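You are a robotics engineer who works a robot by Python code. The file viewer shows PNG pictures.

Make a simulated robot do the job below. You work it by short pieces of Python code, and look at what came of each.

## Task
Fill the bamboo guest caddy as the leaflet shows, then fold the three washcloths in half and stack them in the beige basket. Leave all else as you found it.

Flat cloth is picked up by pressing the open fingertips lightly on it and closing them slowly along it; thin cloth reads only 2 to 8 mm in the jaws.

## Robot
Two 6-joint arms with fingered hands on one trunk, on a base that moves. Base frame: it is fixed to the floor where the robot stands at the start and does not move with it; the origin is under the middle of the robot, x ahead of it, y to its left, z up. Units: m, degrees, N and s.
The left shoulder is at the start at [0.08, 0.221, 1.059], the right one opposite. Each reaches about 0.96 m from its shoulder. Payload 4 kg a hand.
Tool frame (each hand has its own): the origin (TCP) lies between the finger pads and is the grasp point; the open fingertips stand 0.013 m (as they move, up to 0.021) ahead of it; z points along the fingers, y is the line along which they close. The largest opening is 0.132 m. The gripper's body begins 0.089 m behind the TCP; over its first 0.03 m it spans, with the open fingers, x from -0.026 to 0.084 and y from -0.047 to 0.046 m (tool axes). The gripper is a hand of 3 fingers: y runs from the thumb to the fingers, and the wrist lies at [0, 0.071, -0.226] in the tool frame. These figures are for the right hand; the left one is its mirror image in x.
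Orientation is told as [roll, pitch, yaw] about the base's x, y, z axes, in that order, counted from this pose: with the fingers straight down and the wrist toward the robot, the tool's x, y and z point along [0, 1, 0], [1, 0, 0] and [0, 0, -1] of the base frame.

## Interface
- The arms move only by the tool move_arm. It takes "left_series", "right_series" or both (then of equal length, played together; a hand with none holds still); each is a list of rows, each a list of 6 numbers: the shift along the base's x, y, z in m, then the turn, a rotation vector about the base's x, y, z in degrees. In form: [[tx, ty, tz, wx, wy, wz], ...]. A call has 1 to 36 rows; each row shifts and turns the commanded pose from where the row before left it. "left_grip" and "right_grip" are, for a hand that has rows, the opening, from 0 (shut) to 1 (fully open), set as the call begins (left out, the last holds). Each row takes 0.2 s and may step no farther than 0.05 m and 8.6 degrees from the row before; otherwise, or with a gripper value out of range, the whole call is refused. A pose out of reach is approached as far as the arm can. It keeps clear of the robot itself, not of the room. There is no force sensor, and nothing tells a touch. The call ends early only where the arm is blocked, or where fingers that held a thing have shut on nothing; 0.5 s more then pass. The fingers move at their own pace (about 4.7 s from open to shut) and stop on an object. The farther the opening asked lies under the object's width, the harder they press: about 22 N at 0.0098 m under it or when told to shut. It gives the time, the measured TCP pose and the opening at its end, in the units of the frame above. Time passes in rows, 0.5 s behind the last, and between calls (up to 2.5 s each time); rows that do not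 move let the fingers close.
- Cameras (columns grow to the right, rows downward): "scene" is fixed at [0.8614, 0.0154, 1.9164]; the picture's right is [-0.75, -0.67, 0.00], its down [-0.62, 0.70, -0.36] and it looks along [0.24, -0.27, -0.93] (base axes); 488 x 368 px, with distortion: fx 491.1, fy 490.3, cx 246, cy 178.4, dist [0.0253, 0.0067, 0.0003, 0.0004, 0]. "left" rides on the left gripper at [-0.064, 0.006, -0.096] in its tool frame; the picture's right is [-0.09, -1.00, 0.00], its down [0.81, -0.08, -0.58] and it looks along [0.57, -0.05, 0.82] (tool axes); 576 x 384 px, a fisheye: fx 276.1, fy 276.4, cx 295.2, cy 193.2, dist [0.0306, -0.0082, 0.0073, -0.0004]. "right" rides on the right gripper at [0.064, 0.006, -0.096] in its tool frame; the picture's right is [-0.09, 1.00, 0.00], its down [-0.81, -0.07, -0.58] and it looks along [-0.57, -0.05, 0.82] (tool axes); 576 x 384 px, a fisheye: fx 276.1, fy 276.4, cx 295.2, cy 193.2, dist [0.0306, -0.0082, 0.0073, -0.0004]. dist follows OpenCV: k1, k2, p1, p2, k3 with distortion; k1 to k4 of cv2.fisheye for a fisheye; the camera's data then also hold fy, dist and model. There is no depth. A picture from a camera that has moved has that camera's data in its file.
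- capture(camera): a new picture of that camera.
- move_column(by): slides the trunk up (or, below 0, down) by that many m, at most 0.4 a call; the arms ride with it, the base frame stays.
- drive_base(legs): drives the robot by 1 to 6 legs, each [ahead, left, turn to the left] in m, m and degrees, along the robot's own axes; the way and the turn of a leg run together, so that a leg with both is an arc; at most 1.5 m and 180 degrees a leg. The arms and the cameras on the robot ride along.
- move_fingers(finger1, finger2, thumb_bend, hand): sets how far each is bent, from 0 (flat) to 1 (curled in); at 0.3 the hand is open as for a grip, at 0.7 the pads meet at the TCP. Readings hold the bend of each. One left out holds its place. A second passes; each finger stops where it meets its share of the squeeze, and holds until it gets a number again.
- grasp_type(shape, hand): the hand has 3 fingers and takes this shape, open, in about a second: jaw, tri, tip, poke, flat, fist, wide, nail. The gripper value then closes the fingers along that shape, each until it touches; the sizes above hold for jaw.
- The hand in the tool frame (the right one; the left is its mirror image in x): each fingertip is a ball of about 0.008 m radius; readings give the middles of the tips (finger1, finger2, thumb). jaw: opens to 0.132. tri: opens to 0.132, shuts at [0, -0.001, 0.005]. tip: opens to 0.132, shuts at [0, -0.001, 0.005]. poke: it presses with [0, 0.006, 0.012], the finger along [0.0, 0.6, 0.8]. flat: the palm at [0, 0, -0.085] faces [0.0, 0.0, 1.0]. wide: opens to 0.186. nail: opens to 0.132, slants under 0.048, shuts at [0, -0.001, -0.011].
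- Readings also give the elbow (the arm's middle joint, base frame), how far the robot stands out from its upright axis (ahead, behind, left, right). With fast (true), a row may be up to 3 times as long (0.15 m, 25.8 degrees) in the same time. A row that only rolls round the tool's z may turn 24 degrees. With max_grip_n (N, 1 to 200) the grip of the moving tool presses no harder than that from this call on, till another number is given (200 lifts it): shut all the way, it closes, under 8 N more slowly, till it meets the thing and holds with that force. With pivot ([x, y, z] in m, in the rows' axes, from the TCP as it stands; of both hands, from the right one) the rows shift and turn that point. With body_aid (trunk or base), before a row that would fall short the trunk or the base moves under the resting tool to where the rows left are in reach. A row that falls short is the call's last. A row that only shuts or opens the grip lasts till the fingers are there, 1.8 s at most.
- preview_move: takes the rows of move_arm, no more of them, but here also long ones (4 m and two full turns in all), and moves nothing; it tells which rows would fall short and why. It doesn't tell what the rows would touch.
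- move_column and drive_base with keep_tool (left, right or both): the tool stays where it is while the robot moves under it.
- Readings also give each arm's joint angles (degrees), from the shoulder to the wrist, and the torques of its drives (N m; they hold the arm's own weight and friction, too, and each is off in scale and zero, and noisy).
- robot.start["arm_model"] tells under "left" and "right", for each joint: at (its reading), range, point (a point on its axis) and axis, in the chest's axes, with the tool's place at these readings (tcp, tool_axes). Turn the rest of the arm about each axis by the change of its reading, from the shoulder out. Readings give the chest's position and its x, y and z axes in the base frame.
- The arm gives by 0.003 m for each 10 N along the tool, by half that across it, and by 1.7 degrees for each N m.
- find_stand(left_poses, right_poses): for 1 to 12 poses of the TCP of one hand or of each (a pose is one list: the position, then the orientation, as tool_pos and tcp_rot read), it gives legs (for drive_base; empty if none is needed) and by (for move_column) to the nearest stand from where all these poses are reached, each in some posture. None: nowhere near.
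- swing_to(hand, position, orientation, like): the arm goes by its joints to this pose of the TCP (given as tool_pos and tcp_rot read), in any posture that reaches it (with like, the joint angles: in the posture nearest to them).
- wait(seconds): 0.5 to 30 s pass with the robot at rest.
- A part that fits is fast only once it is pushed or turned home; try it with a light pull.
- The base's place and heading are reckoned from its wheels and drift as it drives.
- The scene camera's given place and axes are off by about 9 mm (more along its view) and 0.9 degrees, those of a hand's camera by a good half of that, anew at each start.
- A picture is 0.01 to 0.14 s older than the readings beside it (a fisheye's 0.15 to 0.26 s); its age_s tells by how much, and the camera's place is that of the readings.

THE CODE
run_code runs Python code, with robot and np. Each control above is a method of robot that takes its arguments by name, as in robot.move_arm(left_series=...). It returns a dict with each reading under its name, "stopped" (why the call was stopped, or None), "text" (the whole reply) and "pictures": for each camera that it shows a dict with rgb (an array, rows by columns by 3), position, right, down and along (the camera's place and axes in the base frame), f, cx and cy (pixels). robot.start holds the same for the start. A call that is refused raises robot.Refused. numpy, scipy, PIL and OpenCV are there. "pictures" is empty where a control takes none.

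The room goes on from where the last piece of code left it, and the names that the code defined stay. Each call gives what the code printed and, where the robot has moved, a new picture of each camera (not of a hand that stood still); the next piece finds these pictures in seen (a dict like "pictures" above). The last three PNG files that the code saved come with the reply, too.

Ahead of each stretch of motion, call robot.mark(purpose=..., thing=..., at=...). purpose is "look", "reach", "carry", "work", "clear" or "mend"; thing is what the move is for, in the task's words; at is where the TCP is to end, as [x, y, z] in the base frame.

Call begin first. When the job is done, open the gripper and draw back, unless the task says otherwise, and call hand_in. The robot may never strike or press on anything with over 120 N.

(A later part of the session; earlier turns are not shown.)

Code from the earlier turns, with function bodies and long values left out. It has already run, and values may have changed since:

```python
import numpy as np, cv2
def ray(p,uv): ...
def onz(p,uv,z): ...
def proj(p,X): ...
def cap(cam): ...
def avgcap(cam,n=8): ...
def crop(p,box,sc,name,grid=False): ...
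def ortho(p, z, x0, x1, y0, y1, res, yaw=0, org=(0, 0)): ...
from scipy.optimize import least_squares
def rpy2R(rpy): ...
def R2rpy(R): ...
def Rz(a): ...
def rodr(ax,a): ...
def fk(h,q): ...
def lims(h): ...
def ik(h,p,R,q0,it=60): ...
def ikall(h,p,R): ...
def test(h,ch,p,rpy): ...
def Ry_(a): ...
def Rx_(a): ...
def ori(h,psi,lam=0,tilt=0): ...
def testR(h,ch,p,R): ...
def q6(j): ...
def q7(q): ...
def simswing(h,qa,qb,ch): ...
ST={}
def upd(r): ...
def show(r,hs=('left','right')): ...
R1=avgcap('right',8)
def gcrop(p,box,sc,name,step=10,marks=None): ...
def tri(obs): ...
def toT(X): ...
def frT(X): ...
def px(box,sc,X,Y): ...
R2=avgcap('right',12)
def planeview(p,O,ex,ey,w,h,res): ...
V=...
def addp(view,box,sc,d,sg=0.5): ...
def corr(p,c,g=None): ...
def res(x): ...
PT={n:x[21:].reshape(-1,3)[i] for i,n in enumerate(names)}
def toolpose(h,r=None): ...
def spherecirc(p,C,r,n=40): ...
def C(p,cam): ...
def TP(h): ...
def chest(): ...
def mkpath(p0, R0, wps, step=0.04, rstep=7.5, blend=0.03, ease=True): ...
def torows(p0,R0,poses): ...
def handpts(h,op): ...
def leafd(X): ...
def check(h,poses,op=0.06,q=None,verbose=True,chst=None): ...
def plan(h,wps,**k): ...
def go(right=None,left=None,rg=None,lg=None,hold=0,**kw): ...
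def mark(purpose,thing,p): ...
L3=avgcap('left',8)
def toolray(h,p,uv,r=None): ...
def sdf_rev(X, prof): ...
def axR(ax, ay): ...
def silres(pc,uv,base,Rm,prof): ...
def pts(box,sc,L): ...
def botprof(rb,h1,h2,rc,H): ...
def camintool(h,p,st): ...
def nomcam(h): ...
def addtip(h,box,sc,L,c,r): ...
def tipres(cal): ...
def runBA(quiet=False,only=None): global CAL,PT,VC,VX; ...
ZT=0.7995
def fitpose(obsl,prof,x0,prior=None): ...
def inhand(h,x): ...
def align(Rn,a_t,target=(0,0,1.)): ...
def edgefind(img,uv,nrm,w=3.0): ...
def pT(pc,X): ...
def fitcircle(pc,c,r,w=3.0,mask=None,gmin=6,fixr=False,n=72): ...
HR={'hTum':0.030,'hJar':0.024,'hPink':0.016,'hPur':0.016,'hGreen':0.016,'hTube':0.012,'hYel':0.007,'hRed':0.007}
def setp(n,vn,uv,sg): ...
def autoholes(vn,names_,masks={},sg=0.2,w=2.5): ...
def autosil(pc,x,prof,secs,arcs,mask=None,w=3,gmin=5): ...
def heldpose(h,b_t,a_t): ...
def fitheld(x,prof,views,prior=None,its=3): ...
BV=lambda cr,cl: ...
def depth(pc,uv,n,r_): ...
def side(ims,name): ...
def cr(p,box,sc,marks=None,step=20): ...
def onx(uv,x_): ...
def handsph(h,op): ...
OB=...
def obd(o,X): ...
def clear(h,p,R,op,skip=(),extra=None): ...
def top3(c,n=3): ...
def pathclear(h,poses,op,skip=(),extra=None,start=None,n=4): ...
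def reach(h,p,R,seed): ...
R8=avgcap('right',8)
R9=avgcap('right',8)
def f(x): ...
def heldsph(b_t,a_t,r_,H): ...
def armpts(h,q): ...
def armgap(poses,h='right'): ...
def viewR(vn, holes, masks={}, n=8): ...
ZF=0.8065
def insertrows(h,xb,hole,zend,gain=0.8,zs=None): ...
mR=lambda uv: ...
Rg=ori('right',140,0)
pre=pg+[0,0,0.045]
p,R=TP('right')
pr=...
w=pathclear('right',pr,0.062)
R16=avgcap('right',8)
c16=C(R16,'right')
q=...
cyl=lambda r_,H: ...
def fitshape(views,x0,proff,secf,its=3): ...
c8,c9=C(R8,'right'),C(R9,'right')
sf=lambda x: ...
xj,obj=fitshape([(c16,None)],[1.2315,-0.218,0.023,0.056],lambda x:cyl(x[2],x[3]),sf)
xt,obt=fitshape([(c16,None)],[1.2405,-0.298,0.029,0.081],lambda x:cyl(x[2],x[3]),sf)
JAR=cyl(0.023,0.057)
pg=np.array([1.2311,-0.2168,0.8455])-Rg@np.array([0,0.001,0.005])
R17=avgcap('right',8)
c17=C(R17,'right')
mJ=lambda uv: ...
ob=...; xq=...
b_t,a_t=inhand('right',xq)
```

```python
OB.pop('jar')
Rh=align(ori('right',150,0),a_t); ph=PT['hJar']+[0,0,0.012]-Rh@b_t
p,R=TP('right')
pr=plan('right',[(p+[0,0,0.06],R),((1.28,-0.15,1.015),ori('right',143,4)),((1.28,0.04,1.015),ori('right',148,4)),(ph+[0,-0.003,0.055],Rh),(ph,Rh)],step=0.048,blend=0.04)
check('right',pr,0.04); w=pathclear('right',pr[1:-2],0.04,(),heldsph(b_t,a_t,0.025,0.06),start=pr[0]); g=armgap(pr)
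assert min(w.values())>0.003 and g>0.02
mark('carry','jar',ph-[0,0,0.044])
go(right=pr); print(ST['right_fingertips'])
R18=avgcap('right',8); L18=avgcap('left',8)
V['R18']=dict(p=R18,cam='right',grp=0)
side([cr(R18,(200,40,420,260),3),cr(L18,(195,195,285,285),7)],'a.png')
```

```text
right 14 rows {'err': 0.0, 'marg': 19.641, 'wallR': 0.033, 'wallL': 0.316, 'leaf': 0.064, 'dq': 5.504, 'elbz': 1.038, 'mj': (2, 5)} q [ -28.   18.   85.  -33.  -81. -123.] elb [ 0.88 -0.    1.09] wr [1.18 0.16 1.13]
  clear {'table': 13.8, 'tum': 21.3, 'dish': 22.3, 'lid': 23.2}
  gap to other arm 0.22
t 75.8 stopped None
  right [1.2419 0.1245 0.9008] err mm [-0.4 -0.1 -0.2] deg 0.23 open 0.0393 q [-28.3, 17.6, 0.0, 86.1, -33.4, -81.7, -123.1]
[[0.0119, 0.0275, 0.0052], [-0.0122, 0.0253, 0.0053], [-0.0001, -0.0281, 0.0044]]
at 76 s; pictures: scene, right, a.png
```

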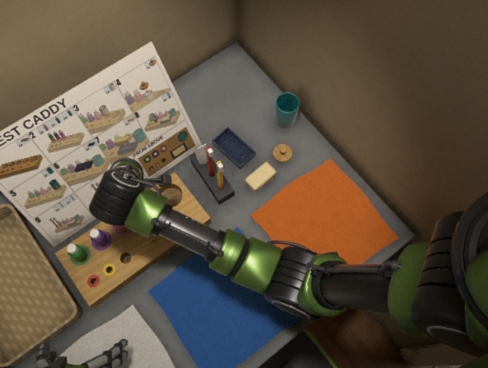

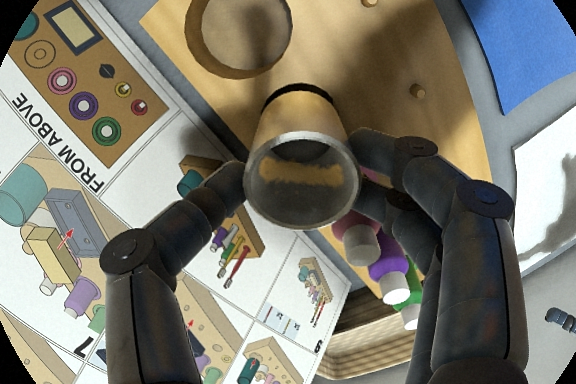

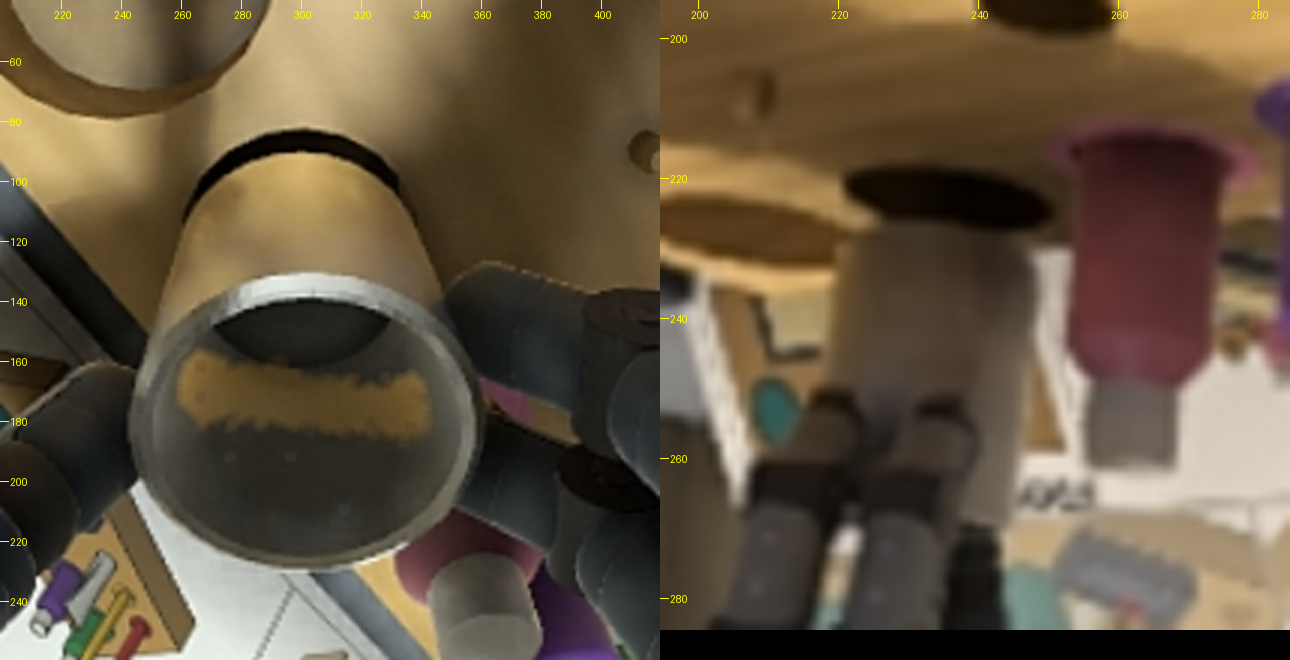

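```python
def regR(p,holes,masks={},w=3):
    # shift the right camera so that the holes lie where the map has them
    pc=C(p,'right'); D=[]
    for nm in holes:
        r_=0.0134 if nm in('hYel','hRed') else HR[nm]
        try: c,rr,q,e=fitcircle(pc,PT[nm],r_,mask=masks.get(nm),fixr=True,w=w)
        except Exception: print('fail',nm); continue
        print('  ',nm,((c-PT[nm])*1000).round(1)[:2],len(q),round(e,2))
        if e<0.4 and len(q)>12: D.append(c-PT[nm])
    d=np.mean(D,0) if D else np.zeros(3); pc=dict(pc); pc['position']=pc['position']-frT(d); return pc
c18=regR(R18,['hTum','hJar'],{'hJar':lambda uv:uv[:,1]<104})
x0=heldpose('right',b_t,a_t)
xb,ob=fitheld(x0,JAR,[(c18,[(0.023,0.004,0.05,10)],[(0.023,0),(0.023,0.057)],lambda uv:mJ(uv)&(uv[:,1]<225)),(VC['L3']|{'rgb':L18['rgb']},[(0.023,0.005,0.035,8)],[],None)],prior=lambda x:np.r_[(x[2]-x0[2])/0.0005,(x[3:]-x0[3:])/0.01])
print('offset mm',((xb[:3]-PT['hJar'])*1000).round(1),'tilt deg',np.degrees(xb[3:]).round(1))
side([cr(R18,(230,70,380,250),4,ob[0][1]),cr(L18,(200,205,270,275),10,ob[1][1])],'a.png')
```

```text
hTum [-1.2 -0.1] 47 0.19
   hJar [-1.1  0.1] 25 0.09
pose [ 1.2414  0.1238  0.8507 -0.0004  0.0004] sd [0.0001 0.0001 0.0002 0.0024 0.0026] res 0.4 1.45
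pose [ 1.2414  0.1238  0.8508 -0.0016  0.0014] sd [0.0001 0.0001 0.0002 0.0027 0.0026] res 0.37 1.48
pose [ 1.2414  0.1238  0.8508 -0.0015  0.0015] sd [0.0001 0.     0.0002 0.0025 0.0026] res 0.37 1.49
offset mm [ 0.4 -0.2 12.5] tilt deg [-0.1  0.1]
at 76 s; pictures: a.png
```

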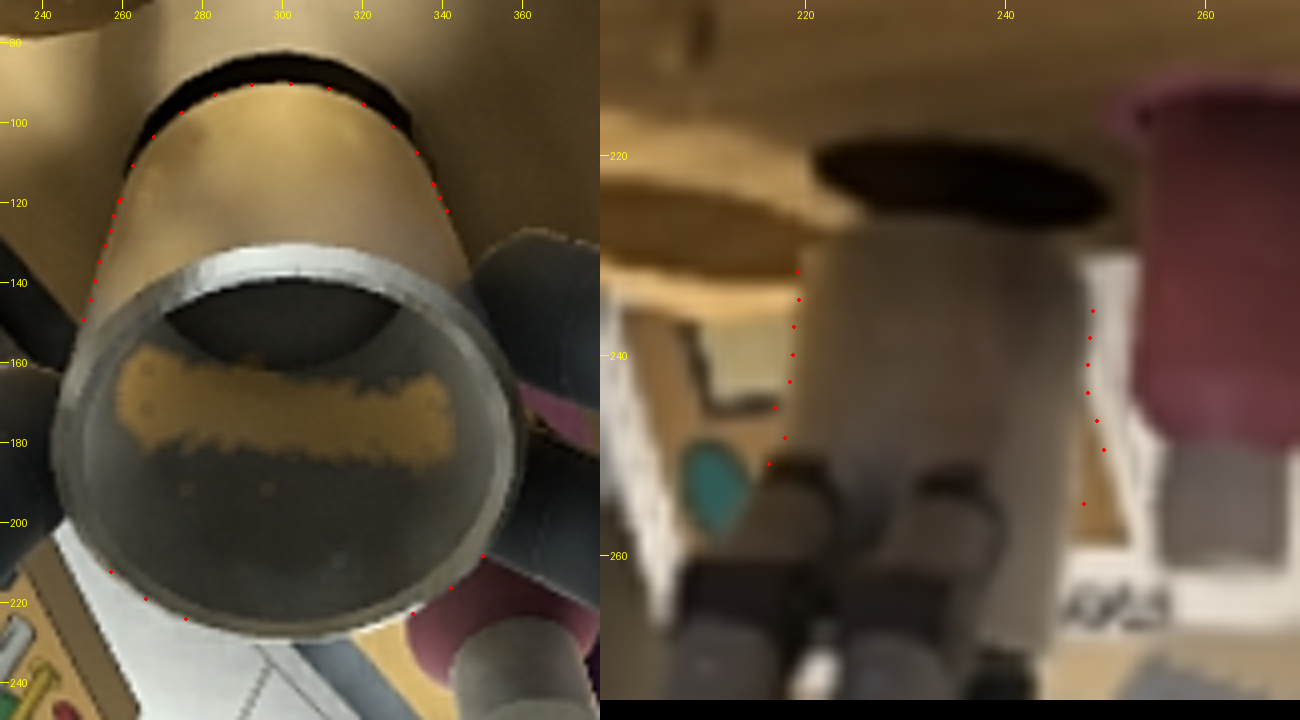

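```python
xb[0]-=0.0002
pi_=insertrows('right',xb,PT['hJar'],ZF,0.5); pathclear('right',pi_,0.056)
mark('carry','jar',pi_[-1][0])
go(right=pi_)
R19=avgcap('right',6); L19=avgcap('left',4); print(ST['right_fingertips'])
side([cr(R19,(200,60,400,280),3,ob[0][1]),cr(L19,(195,195,285,270),7)],'a.png')
side([cr(R2,(120,35,175,90),9),cr(R1,(165,245,195,272),14),cr(R17,(325,0,440,95),4)],'b.png')
```

```text
clear {'caddy': 4.6, 'pink': 16.8, 'leaf': 38.4, 'table': 42.8}
t 77.5 stopped None
  right [1.2419 0.1248 0.8573] err mm [0.1 0.1 0.8] deg 0.06 open 0.0393 q [-28.3, 17.2, 0.0, 79.3, -34.2, -75.8, -119.0]
[[0.0119, 0.0275, 0.0052], [-0.0122, 0.0253, 0.0053], [-0.0001, -0.0281, 0.0044]]
at 78 s; pictures: scene, right, a.png, b.png
```

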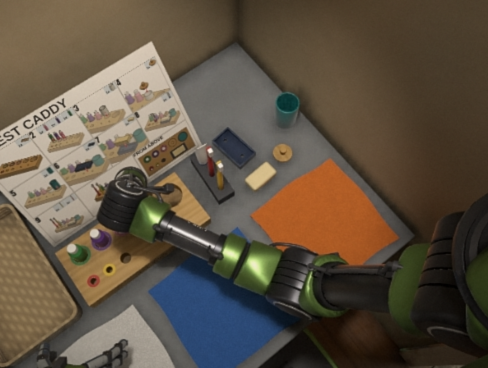

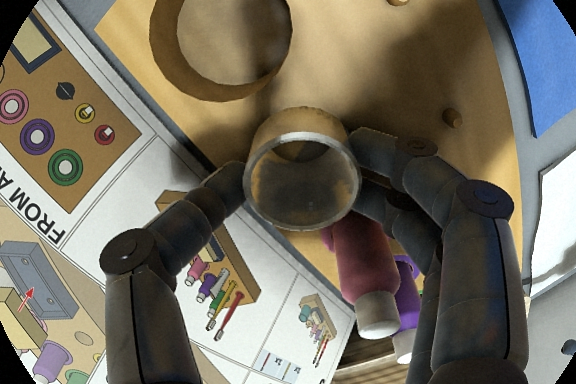

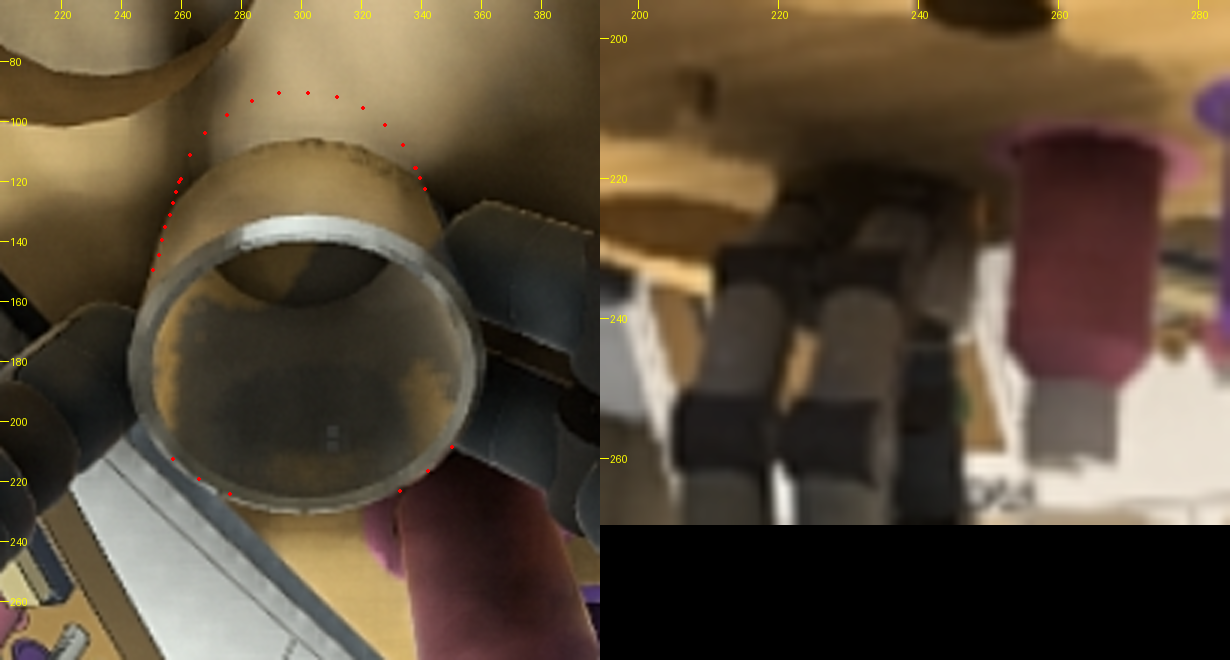

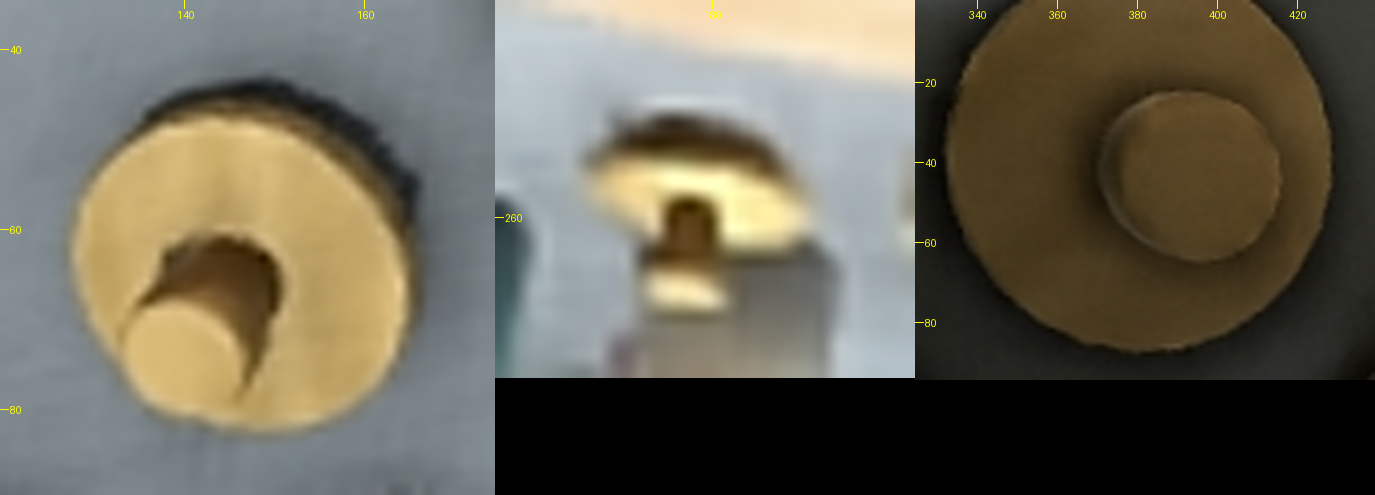

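```python
cams={'R16':c16,'R17':c17,'R9':c9,'R2':VC['R2']}
kn={'R16':px((200,0),5,880,207),'R17':px((325,0),4,1201-915,178),'R9':px((360,0),8,755,318),'R2':px((120,35),9,184,357)}
X,e=tri([(cams[k],kn[k]) for k in kn]); print(toT(X),e)
for z in(0.808,0.811,0.814):
    for k,pc in cams.items():
        try: c,rr,q,e=fitcircle(pc,[1.167,-0.229,z],0.0232,w=4,gmin=4); print(z,k,c[:2].round(4),round(rr,4),len(q),round(e,2))
        except Exception: print('fail')
for z in(0.829,0.831,0.833):
    for k,pc in cams.items():
        c=toT(onz(pc,kn[k],z))[0]; print(z,k,c.round(4))
# knob steps from the low view R9: left outline points
print([ (toT(pc['position'])) for pc in cams.values()])
def heightat(pc,uv,cxy):
    o=toT(pc['position']); out=[]
    for d in toT(ray(pc,uv)):
        t=((np.array(cxy)-o[:2])@d[:2])/(d[:2]@d[:2]); X=o+t*d; out.append((round(np.linalg.norm(X[:2]-cxy),4),round(X[2],4)))
    return out
print(heightat(c9,pts((360,0),8,[(470,70),(510,175),(505,235),(560,370),(945,230),(850,70),(780,38),(760,5)]),[1.1659,-0.2285]))
```

```text
[ 1.166  -0.2283  0.8317] [[-1.2, -1.6], [-0.4, -0.1], [4.1, 0.2], [-0.0, -0.3]]
0.808 R16 [ 1.1661 -0.2267] 0.0236 46 0.28
0.808 R17 [ 1.1665 -0.2281] 0.0231 36 0.45
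0.808 R9 [ 1.1666 -0.2306] 0.0225 17 0.38
0.808 R2 [ 1.1694 -0.2308] 0.0239 72 0.09
0.811 R16 [ 1.1659 -0.2265] 0.0239 65 0.16
0.811 R17 [ 1.1656 -0.2278] 0.0241 56 0.21
0.811 R9 [ 1.1665 -0.2294] 0.024 28 0.18
0.811 R2 [ 1.1676 -0.2293] 0.0236 72 0.1
0.814 R16 [ 1.1663 -0.2272] 0.0235 65 0.16
0.814 R17 [ 1.1662 -0.2286] 0.0236 56 0.19
0.814 R9 [ 1.1638 -0.2297] 0.023 21 0.25
0.814 R2 [ 1.1659 -0.2278] 0.0233 72 0.1
0.829 R16 [ 1.1657 -0.2265  0.829 ]
0.829 R17 [ 1.1654 -0.2273  0.829 ]
0.829 R9 [ 1.1685 -0.2294  0.829 ]
0.829 R2 [ 1.1682 -0.2298  0.829 ]
0.831 R16 [ 1.166 -0.227  0.831]
0.831 R17 [ 1.1658 -0.2279  0.831 ]
0.831 R9 [ 1.1661 -0.2296  0.831 ]
0.831 R2 [ 1.1669 -0.2287  0.831 ]
0.833 R16 [ 1.1663 -0.2275  0.833 ]
0.833 R17 [ 1.1662 -0.2285  0.833 ]
0.833 R9 [ 1.1637 -0.2297  0.833 ]
0.833 R2 [ 1.1656 -0.2277  0.833 ]
[array([ 1.1907, -0.2658,  0.9909]), array([ 1.1894, -0.2625,  0.9457]), array([ 1.0879, -0.2341,  0.8972]), array([ 1.0034, -0.0934,  1.0885])]
[(np.float64(0.0077), np.float64(0.8104)), (np.float64(0.0082), np.float64(0.8181)), (np.float64(0.0096), np.float64(0.8216)), (np.float64(0.0098), np.float64(0.8303)), (np.float64(0.008), np.float64(0.8316)), (np.float64(0.008), np.float64(0.8213)), (np.float64(0.006), np.float64(0.8174)), (np.float64(0.0061), np.float64(0.8149))]
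at 78 s; pictures: none, as the robot has not moved
```

```python
OB['jar']=('cyl',1.241,0.124,0.023,0.8635); OB['knob']=('cyl',1.166,-0.228,0.009,0.831); OB['lid']=('cyl',1.166,-0.228,0.024,0.812); OB['tum']=('cyl',1.2402,-0.2965,0.029,0.881)
Rg=ori('right',118,0); pg=np.array([1.166,-0.2275,0.8255])-Rg@np.array([0,0.002,0.005]); pre=pg+[0,0,0.035]
print(top3(clear('right',pg,Rg,0.034)),reach('right',pg,Rg,[10,10,90,-25,-70,-140]))
p,R=TP('right')
pr=plan('right',[(p+[0,0,0.06],R),((1.225,0.03,1.01),ori('right',140,5)),((1.19,-0.15,1.01),ori('right',124,5)),(pre+[0,0.005,0.06],Rg),(pre,Rg)],step=0.048,rstep=8,blend=0.04)
check('right',pr,0.056); w=pathclear('right',pr,0.056)
assert min(w.values())>0.003
mark('clear','jar',p)
go(right=[],rg=0.42,hold=1)
mark('reach','jar lid',pre)
go(right=pr[:3]+pr[3:],rg=None)
R20=avgcap('right',8); c20=C(R20,'right')
c,rr,q,e=fitcircle(c20,[1.166,-0.228,0.812],0.0238,w=4,gmin=4); print(c,rr,len(q),e)
c2,rr,q2,e=fitcircle(c20,[c[0],c[1],0.8305],0.009,w=3,gmin=3); print(c2,rr,len(q2),e)
side([cr(R20,(220,50,390,200),5,np.vstack([q,q2]))],'a.png'); print(ST['right_fingertips'])
```

```text
{'lid': 5.0, 'knob': 9.2, 'soap': 10.2} (array([  14.,    2.,   94.,  -31.,  -70., -128.]), np.float64(0.0001), 44)
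right 14 rows {'err': 0.0, 'marg': 19.184, 'wallR': 0.035, 'wallL': 0.315, 'leaf': 0.044, 'dq': 7.949, 'elbz': 1.038, 'mj': (6, 4)} q [  14.    3.   99.  -30.  -75. -131.] elb [ 0.8  -0.09  1.06] wr [ 1.13 -0.17  1.09]
  clear {'jar': 5.3, 'caddy': 9.4, 'ybrush': 16.0, 'pink': 16.7}
t 78.7 stopped None
  right [1.242  0.1244 0.8566]  open 0.0547 q [-28.3, 17.2, 0.0, 79.3, -34.2, -75.7, -119.0]
t 82.9 stopped None
  right [ 1.1671 -0.229   0.8655] err mm [0.1 0.3 0. ] deg 0.20 open 0.0549 q [13.5, 2.3, 0.0, 99.9, -29.8, -75.0, -130.9]
[ 1.1654 -0.2274  0.812 ] 0.023812640504675117 71 0.22255214434849468
[ 1.1659 -0.2271  0.8305] 0.008738350459321599 72 0.22760420683098898
[[0.0122, 0.0353, 0.0048], [-0.0125, 0.0348, 0.005], [-0.0003, -0.0361, 0.0033]]
at 83 s; pictures: scene, right, a.png
```

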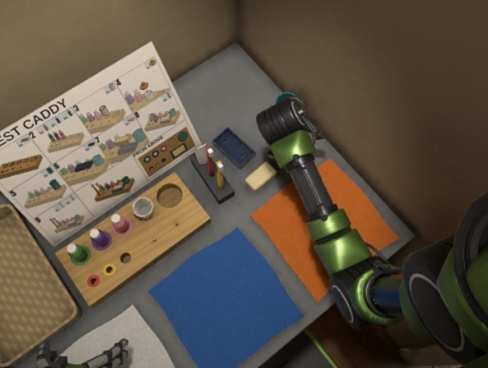

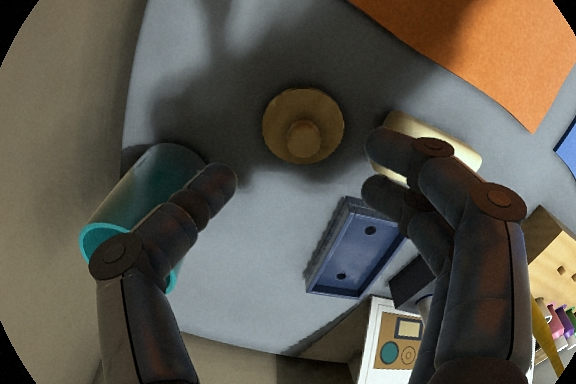

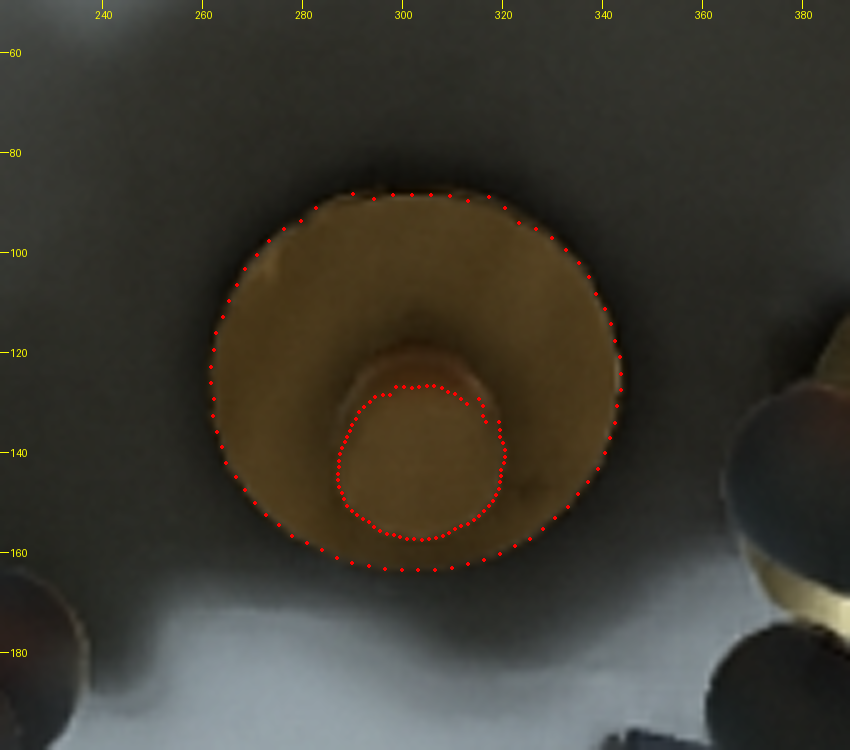

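```python
pg=np.array([1.1657,-0.2273,0.8255])-Rg@np.array([0,0.002,0.005])
mark('reach','jar lid',pg)
go(right=plan('right',[(pg+[0,0,0.022],Rg),(pg,Rg)],step=0.014),rg=0.23)
go(right=[],rg=0.0,hold=1,max_grip_n=8); print(ST['right_fingertips'])
R21=avgcap('right',8); c21=C(R21,'right')
side([cr(R21,(220,70,390,230),6)],'a.png')
```

```text
t 84.2 stopped None
  right [ 1.1672 -0.2293  0.8308] err mm [ 0.6 -0.3  0.3] deg 0.20 open 0.0302 q [13.5, 2.1, 0.0, 94.3, -30.7, -70.1, -128.0]
t 86.1 stopped None
  right [ 1.1668 -0.2295  0.8309]  open 0.0072 q [13.6, 2.1, 0.0, 94.4, -30.6, -70.0, -128.0]
[[0.011, 0.0124, 0.0056], [-0.0129, 0.0105, 0.0047], [-0.0006, -0.0131, 0.0047]]
at 86 s; pictures: scene, right, a.png
```

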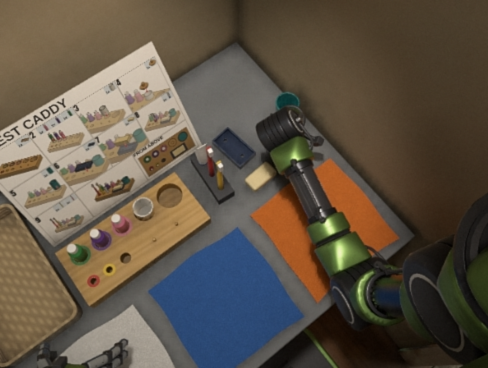

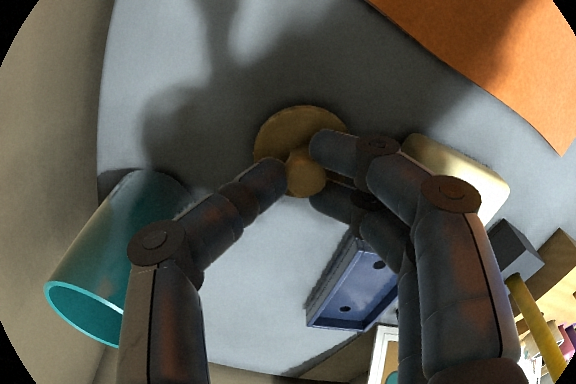

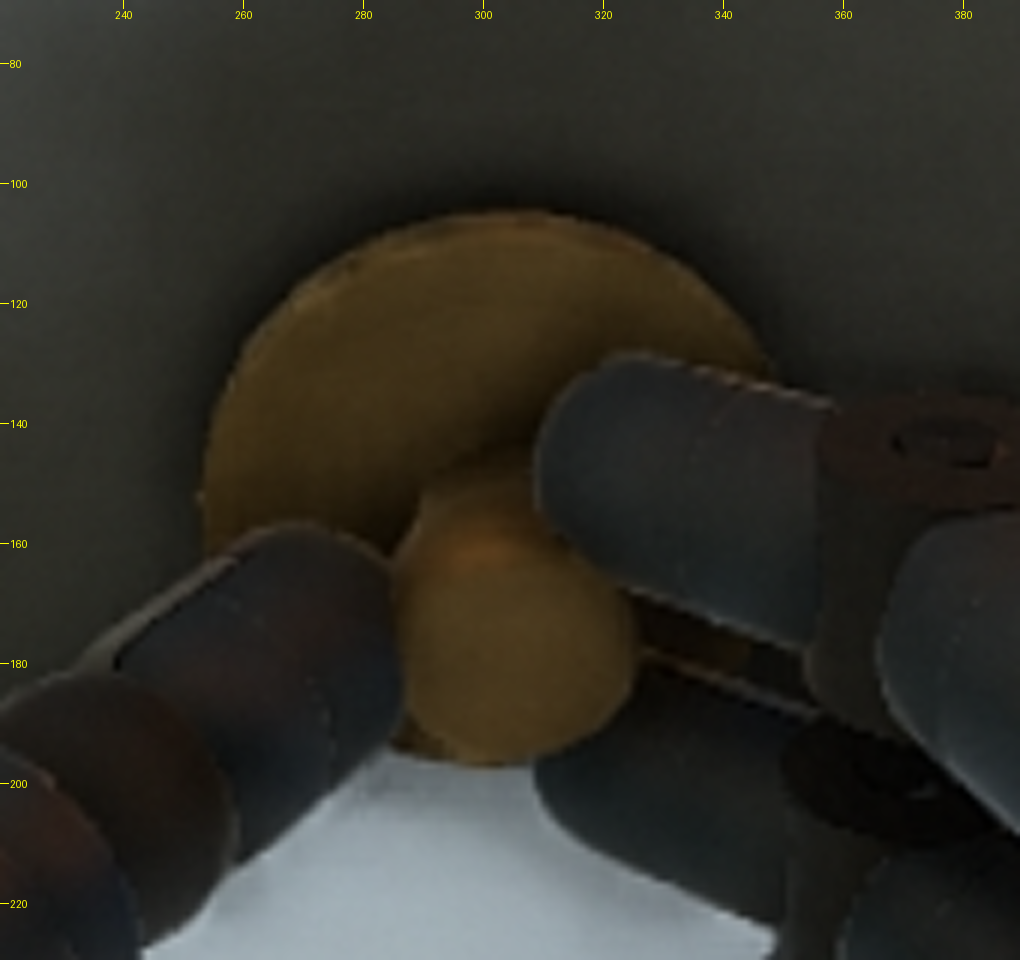

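```python
LID=[(0,0),(0.019,0),(0.019,0.008),(0.0238,0.008),(0.0238,0.0125),(0.007,0.0125),(0.007,0.019),(0.009,0.0215),(0.009,0.0312),(0,0.0312)]
sl_=pts((220,70),6,[(205,520),(204,470),(222,390),(280,305),(380,232),(500,208),(620,232),(720,300),(765,360),(490,768),(430,750),(560,755),(620,705),(637,650)])
xq=fitpose([(c21,sl_)],LID,np.r_[1.1657,-0.2273,ZT,0,0],lambda x:np.r_[(x[2]-ZT)/0.0005,x[3:]/0.02])
b_t,a_t=inhand('right',xq); print(b_t,a_t)
OB.pop('lid');OB.pop('knob')
Rh=align(ori('right',150,0),a_t); ph=np.r_[PT['hJar'][:2],0.8635+0.010]-Rh@b_t
p,R=TP('right')
pr=plan('right',[(p+[0,0,0.07],R),((1.24,-0.15,1.01),ori('right',130,4)),((1.27,0.0,1.02),ori('right',143,4)),(ph+[0,-0.003,0.055],Rh),(ph,Rh)],step=0.048,blend=0.04)
check('right',pr,0.01); w=pathclear('right',pr[1:-2],0.01,(),np.array([np.r_[b_t+a_t*0.01,0.026]]),start=pr[0]); g=armgap(pr)
assert min(w.values())>0.003 and g>0.02
mark('carry','jar lid',ph-[0,0,0.018])
go(right=pr); print(ST['right_fingertips'])
R22=avgcap('right',8); L22=avgcap('left',8)
side([cr(R22,(220,60,400,230),4),cr(L22,(195,205,275,285),8)],'a.png')
```

```text
pose [ 1.1652 -0.2284  0.7992  0.0031  0.0067] sd [0.0001 0.0001 0.0001 0.0071 0.0084] res 0.88 4.68
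[0.0008 0.0017 0.0317] [-0.0059  0.0044 -1.    ]
right 14 rows {'err': 0.0, 'marg': 22.824, 'wallR': 0.034, 'wallL': 0.318, 'leaf': 0.076, 'dq': 5.224, 'elbz': 1.019, 'mj': (7, 4)} q [ -28.   18.   86.  -33.  -82. -124.] elb [ 0.88 -0.    1.09] wr [1.18 0.16 1.13]
  clear {'rbrush': 7.9, 'table': 8.5, 'soap': 20.8, 'tum': 24.0}
  gap to other arm 0.221
t 89.7 stopped None
  right [1.2426 0.1244 0.9046] err mm [-0.3  0.8 -0.6] deg 0.18 open 0.007 q [-28.2, 17.6, 0.0, 86.6, -33.2, -81.9, -123.5]
[[0.011, 0.0124, 0.0056], [-0.0129, 0.0105, 0.0047], [0.0001, -0.0117, 0.004]]
at 90 s; pictures: scene, right, a.png
```

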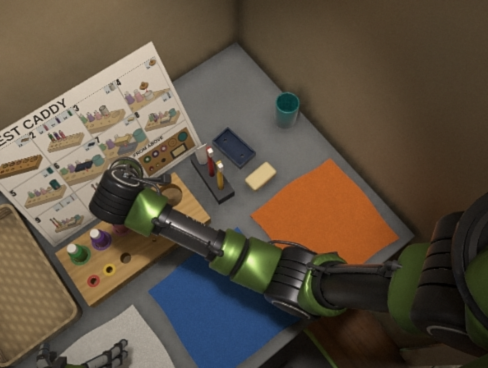

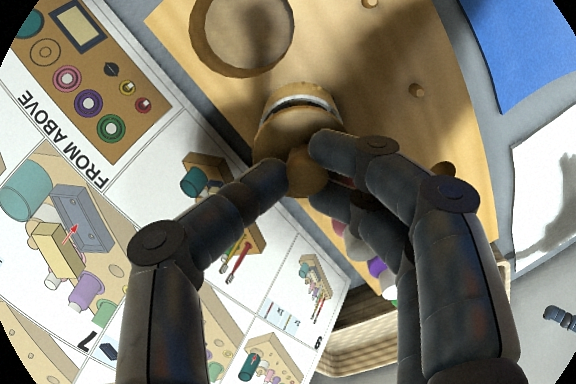

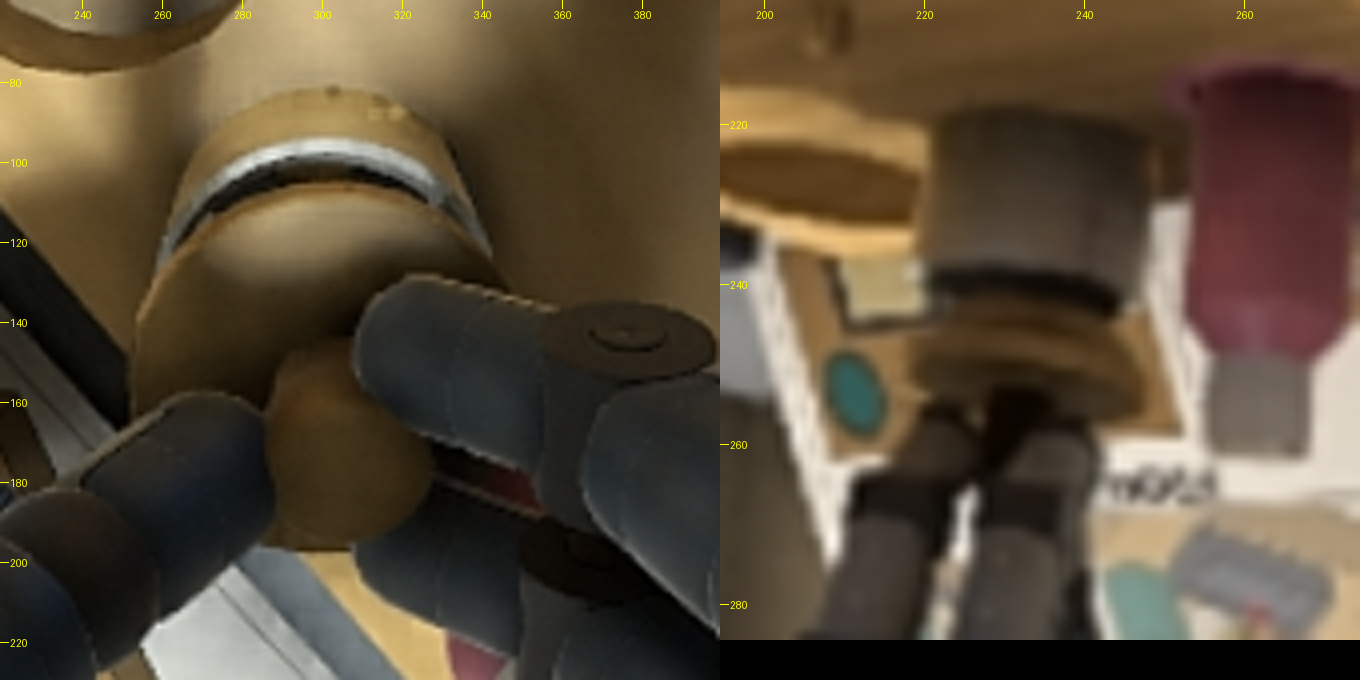

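```python
c22=regR(R22,['hTum']); l22=VC['L3']|{'rgb':L22['rgb']}
jr=pts((220,60),4,[(160,255),(190,205),(250,160),(330,138),(410,158),(465,205),(492,252)])
jl=pts((195,205),8,[(920-720,190),(917-720,250),(1154-720,180),(1148-720,270)])
def f(x): return np.r_[silres(c22,jr[[0,6]],np.r_[x[:2],ZF],np.eye(3),JAR),silres(l22,jl,np.r_[x[:2],ZF],np.eye(3),JAR),(np.linalg.norm(toT(onz(c22,jr[1:6],x[2]))[:,:2]-x[:2],axis=1)-0.023)*2000]
so=least_squares(f,[1.241,0.124,0.8635],x_scale=0.001); print('jar',so.x,so.fun.round(1)); xj=so.x
lr=pts((220,60),4,[(128,385),(135,330),(175,258),(250,202),(335,182),(420,202),(480,252),(505,288)])
ll=pts((195,205),8,[(910-720,368),(1145-720,398),(1100-720,422),(935-720,395)])
x0=heldpose('right',b_t,a_t)
xb=fitpose([(c22,lr),(l22,ll)],LID,x0,lambda x:np.r_[(x[2]-x0[2])/0.0007,(x[3:]-x0[3:])/0.02])
print(x0,'offset',((xb[:3]-xj)*1000).round(1))
th=np.linspace(0,2*np.pi,24,endpoint=False); ring=lambda x,r_,z:x[:3]+(np.stack([r_*np.cos(th),r_*np.sin(th),z+0*th],1))@axR(*x[3:5]).T
M=np.vstack([ring(xb,0.0238,0.0125),ring(xb,0.019,0),ring(np.r_[xj,0,0],0.023,0)])
side([cr(R22,(230,70,380,210),4,pT(c22,M)),cr(L22,(205,210,265,270),12,pT(l22,M))],'a.png')
```

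```text
hTum [-1.1  0.7] 47 0.26
jar [1.2407 0.1226 0.8684] [-0.2 -0.3  0.1 -0.5 -1.  -0.6 -0.5 -0.5  0.8  0.3 -0.8]
pose [ 1.2423  0.1244  0.8728 -0.0025  0.0063] sd [0.0001 0.0001 0.0002 0.0068 0.0075] res 0.44 1.03
[1.2407 0.1248 0.8729 0.0004 0.0025] offset [1.6 1.8 4.4]
at 90 s; pictures: a.png
```

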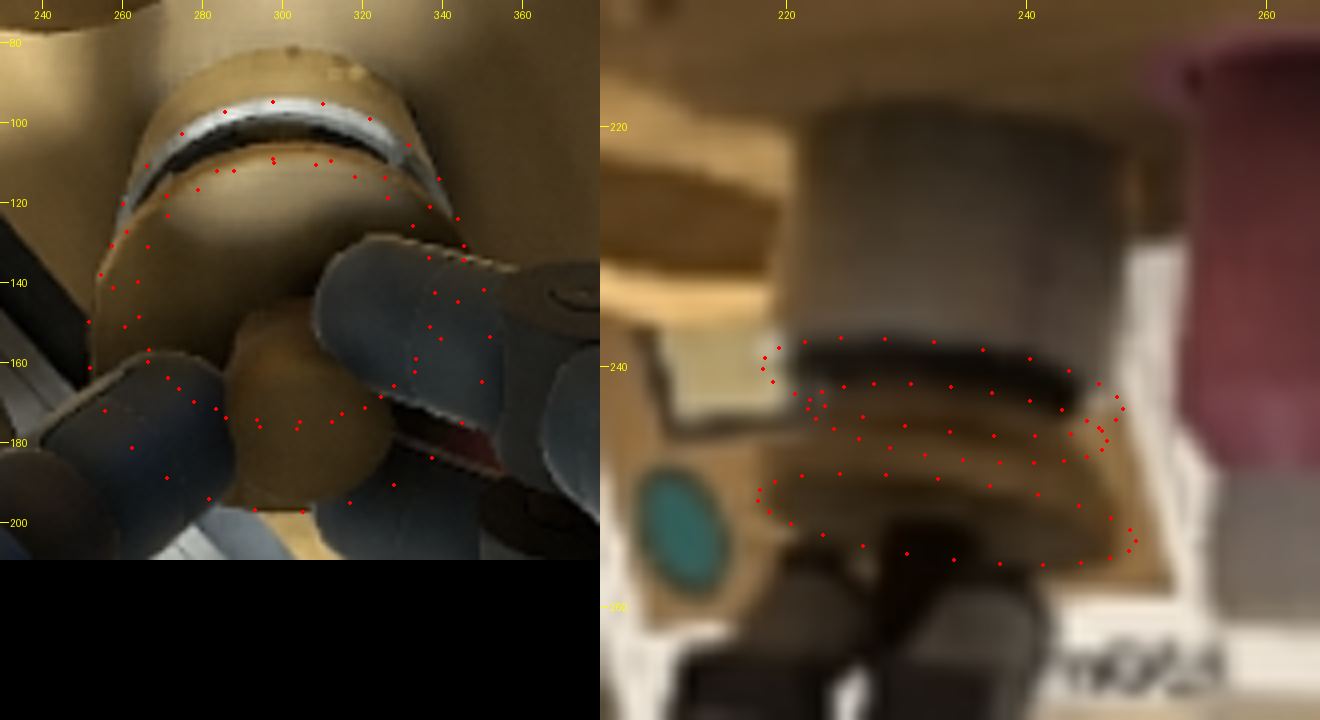

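```python
def regL(p,holes=('hTube','hYel','hRed')):
    pc=VC['L3']|{'rgb':p['rgb']}
    for nm in holes:
        r_=0.0134 if nm in('hYel','hRed') else HR[nm]
        try:
            c,rr,q,e=fitcircle(pc,PT[nm],r_,fixr=True,w=2); print('  L',nm,(pT(pc,c)-pT(pc,PT[nm])).round(2),round(e,2))
        except Exception: pass
    return pc
regL(L22); print(L22['position'],L3['position'],L22['along'],L3['along'])
def nearhit(pc,uv,cxy,r_):
    o=toT(pc['position']); out=[]
    for d in toT(ray(pc,uv)):
        oo=o[:2]-cxy; a=d[:2]@d[:2]; b=2*oo@d[:2]; c=oo@oo-r_*r_; t=(-b-np.sqrt(max(b*b-4*a*c,0)))/(2*a); out.append(o[2]+t*d[2])
    return np.round(out,4)
print('rim by left',nearhit(l22,pts((205,210),12,[(860-600,340),(940-600,343),(1020-600,358)]),PT['hJar'][:2],0.023))
print('rim by right',nearhit(c22,jr[2:5],PT['hJar'][:2],0.023))
print('plug bottom by left',nearhit(l22,pts((205,210),12,[(880-600,381),(950-600,385),(1020-600,398)]),xb[:2],0.019))
print('jar in hand, left view',nearhit(VC['L3'],[(233,225.8)],np.array([1.2412,0.1238]),0.023))
print('pink top',heightat(l22,[(261,261.6)],[1.2418,0.1841]))
side([cr(R22,(230,70,380,210),6)],'a.png')
```

```text
L hTube [[-0.49  0.33]] 0.23
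  L hYel [[-0.51  0.3 ]] 0.08
  L hRed [[-0.48  0.3 ]] 0.16
[1.0347 0.2514 0.9667] [1.0345 0.2505 0.967 ] [ 0.619  -0.6626 -0.4218] [ 0.6189 -0.6624 -0.4221]
rim by left [0.8687 0.8686 0.8688]
rim by right [0.8634 0.8622 0.8635]
plug bottom by left [0.8724 0.8724 0.8726]
jar in hand, left view [0.8501]
pink top [(np.float64(0.001), np.float64(0.9019))]
at 90 s; pictures: a.png
```

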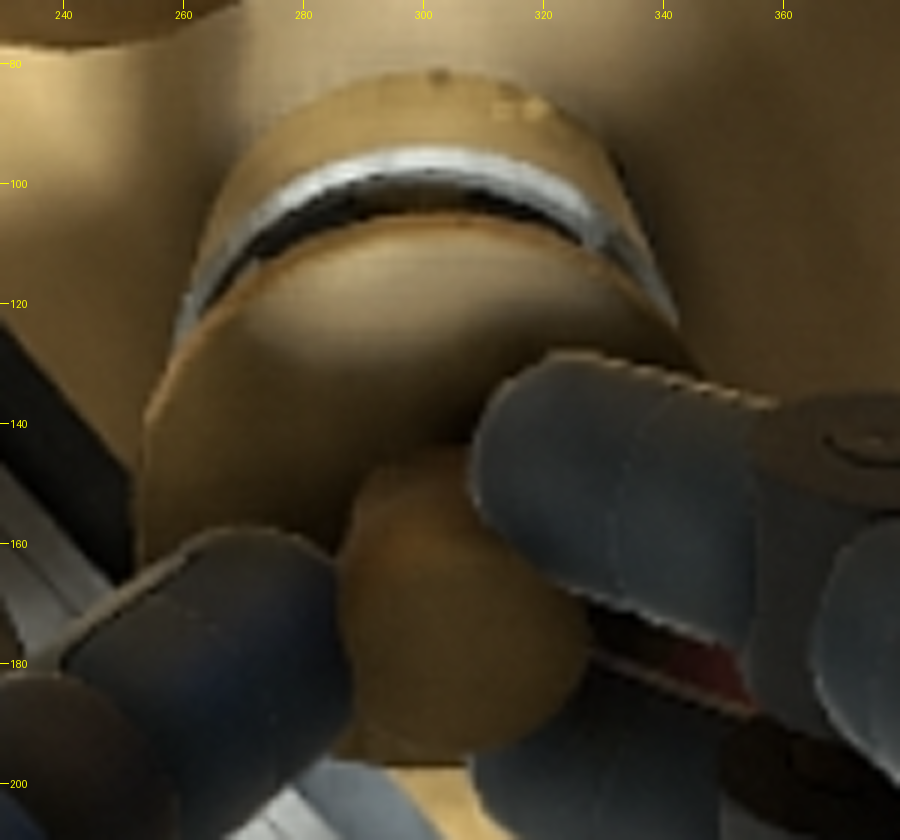

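```python
def regL(p,holes=('hTube','hYel','hRed')):
    pc=dict(VC['L3']); pc['rgb']=p['rgb']; D=[]
    for nm in holes:
        r_=0.0134 if nm in('hYel','hRed') else HR[nm]
        try:
            c,rr,q,e=fitcircle(pc,PT[nm],r_,fixr=True,w=2)
            if e<0.35: D.append((pT(pc,c)-pT(pc,PT[nm]))[0])
        except Exception: pass
    d=np.median(D,0) if D else np.zeros(2); print('  L shift',d.round(2),len(D)); pc['cx']+=d[0]; pc['cy']+=d[1]; return pc
l22=regL(L22)
jr=pts((230,70),6,[(172,345),(190,290),(255,215),(340,162),(425,146),(520,165),(600,215),(660,290)])
def f(x): return np.r_[silres(l22,jl,np.r_[x[:2],ZF],np.eye(3),JAR),(np.linalg.norm(toT(onz(c22,jr,0.8637))[:,:2]-x[:2],axis=1)-0.023)*2000]
so=least_squares(f,[1.241,0.124],x_scale=0.001); print('jar',so.x,so.fun.round(1)); xj=np.r_[so.x,0.8637]
lr=pts((230,70),6,[(136,520),(143,420),(200,315),(300,238),(425,211),(550,236),(640,295),(695,365)])
xb=fitpose([(c22,lr),(l22,ll)],LID,x0,lambda x:np.r_[(x[2]-x0[2])/0.0007,(x[3:]-x0[3:])/0.02])
print('offset',((xb[:3]-xj)*1000).round(1))
```

```text
L shift [-0.49  0.3 ] 3
jar [1.2416 0.1232] [ 0.4 -0.2 -1.3 -0.9  0.   0.1 -0.8  0.1  0.4 -0.1 -0.6 -0.2]
pose [ 1.2422  0.124   0.8728 -0.0014  0.003 ] sd [0.0001 0.0001 0.0002 0.0061 0.0074] res 0.38 1.13
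offset [0.6 0.8 9.1]
at 90 s; pictures: none, as the robot has not moved
```

```python
pi_=insertrows('right',xb,xj,0.8637-0.008-0.0008,0.3,zs=[0.15,0.4,0.65,0.85,1.0])
mark('carry','jar lid',pi_[-1][0])
go(right=pi_)
R23=avgcap('right',6); L23=avgcap('left',6); print(ST['right_fingertips'],ST['right_joint torques'])
side([cr(R23,(230,70,380,210),4,lr),cr(L23,(205,205,265,265),12)],'a.png')
```

```text
t 90.9 stopped None
  right [1.2425 0.1236 0.8891] err mm [ 0.4 -0.   2.4] deg 0.06 open 0.0076 q [-28.2, 17.3, 0.0, 84.5, -33.4, -79.8, -122.2]
[[0.0118, 0.0116, 0.0055], [-0.0129, 0.0095, 0.0051], [0.0006, -0.0132, 0.0051]] [-0.07, 7.96, 0.23, 7.42, -0.33, 0.13, 0.08]
at 91 s; pictures: scene, right, a.png
```

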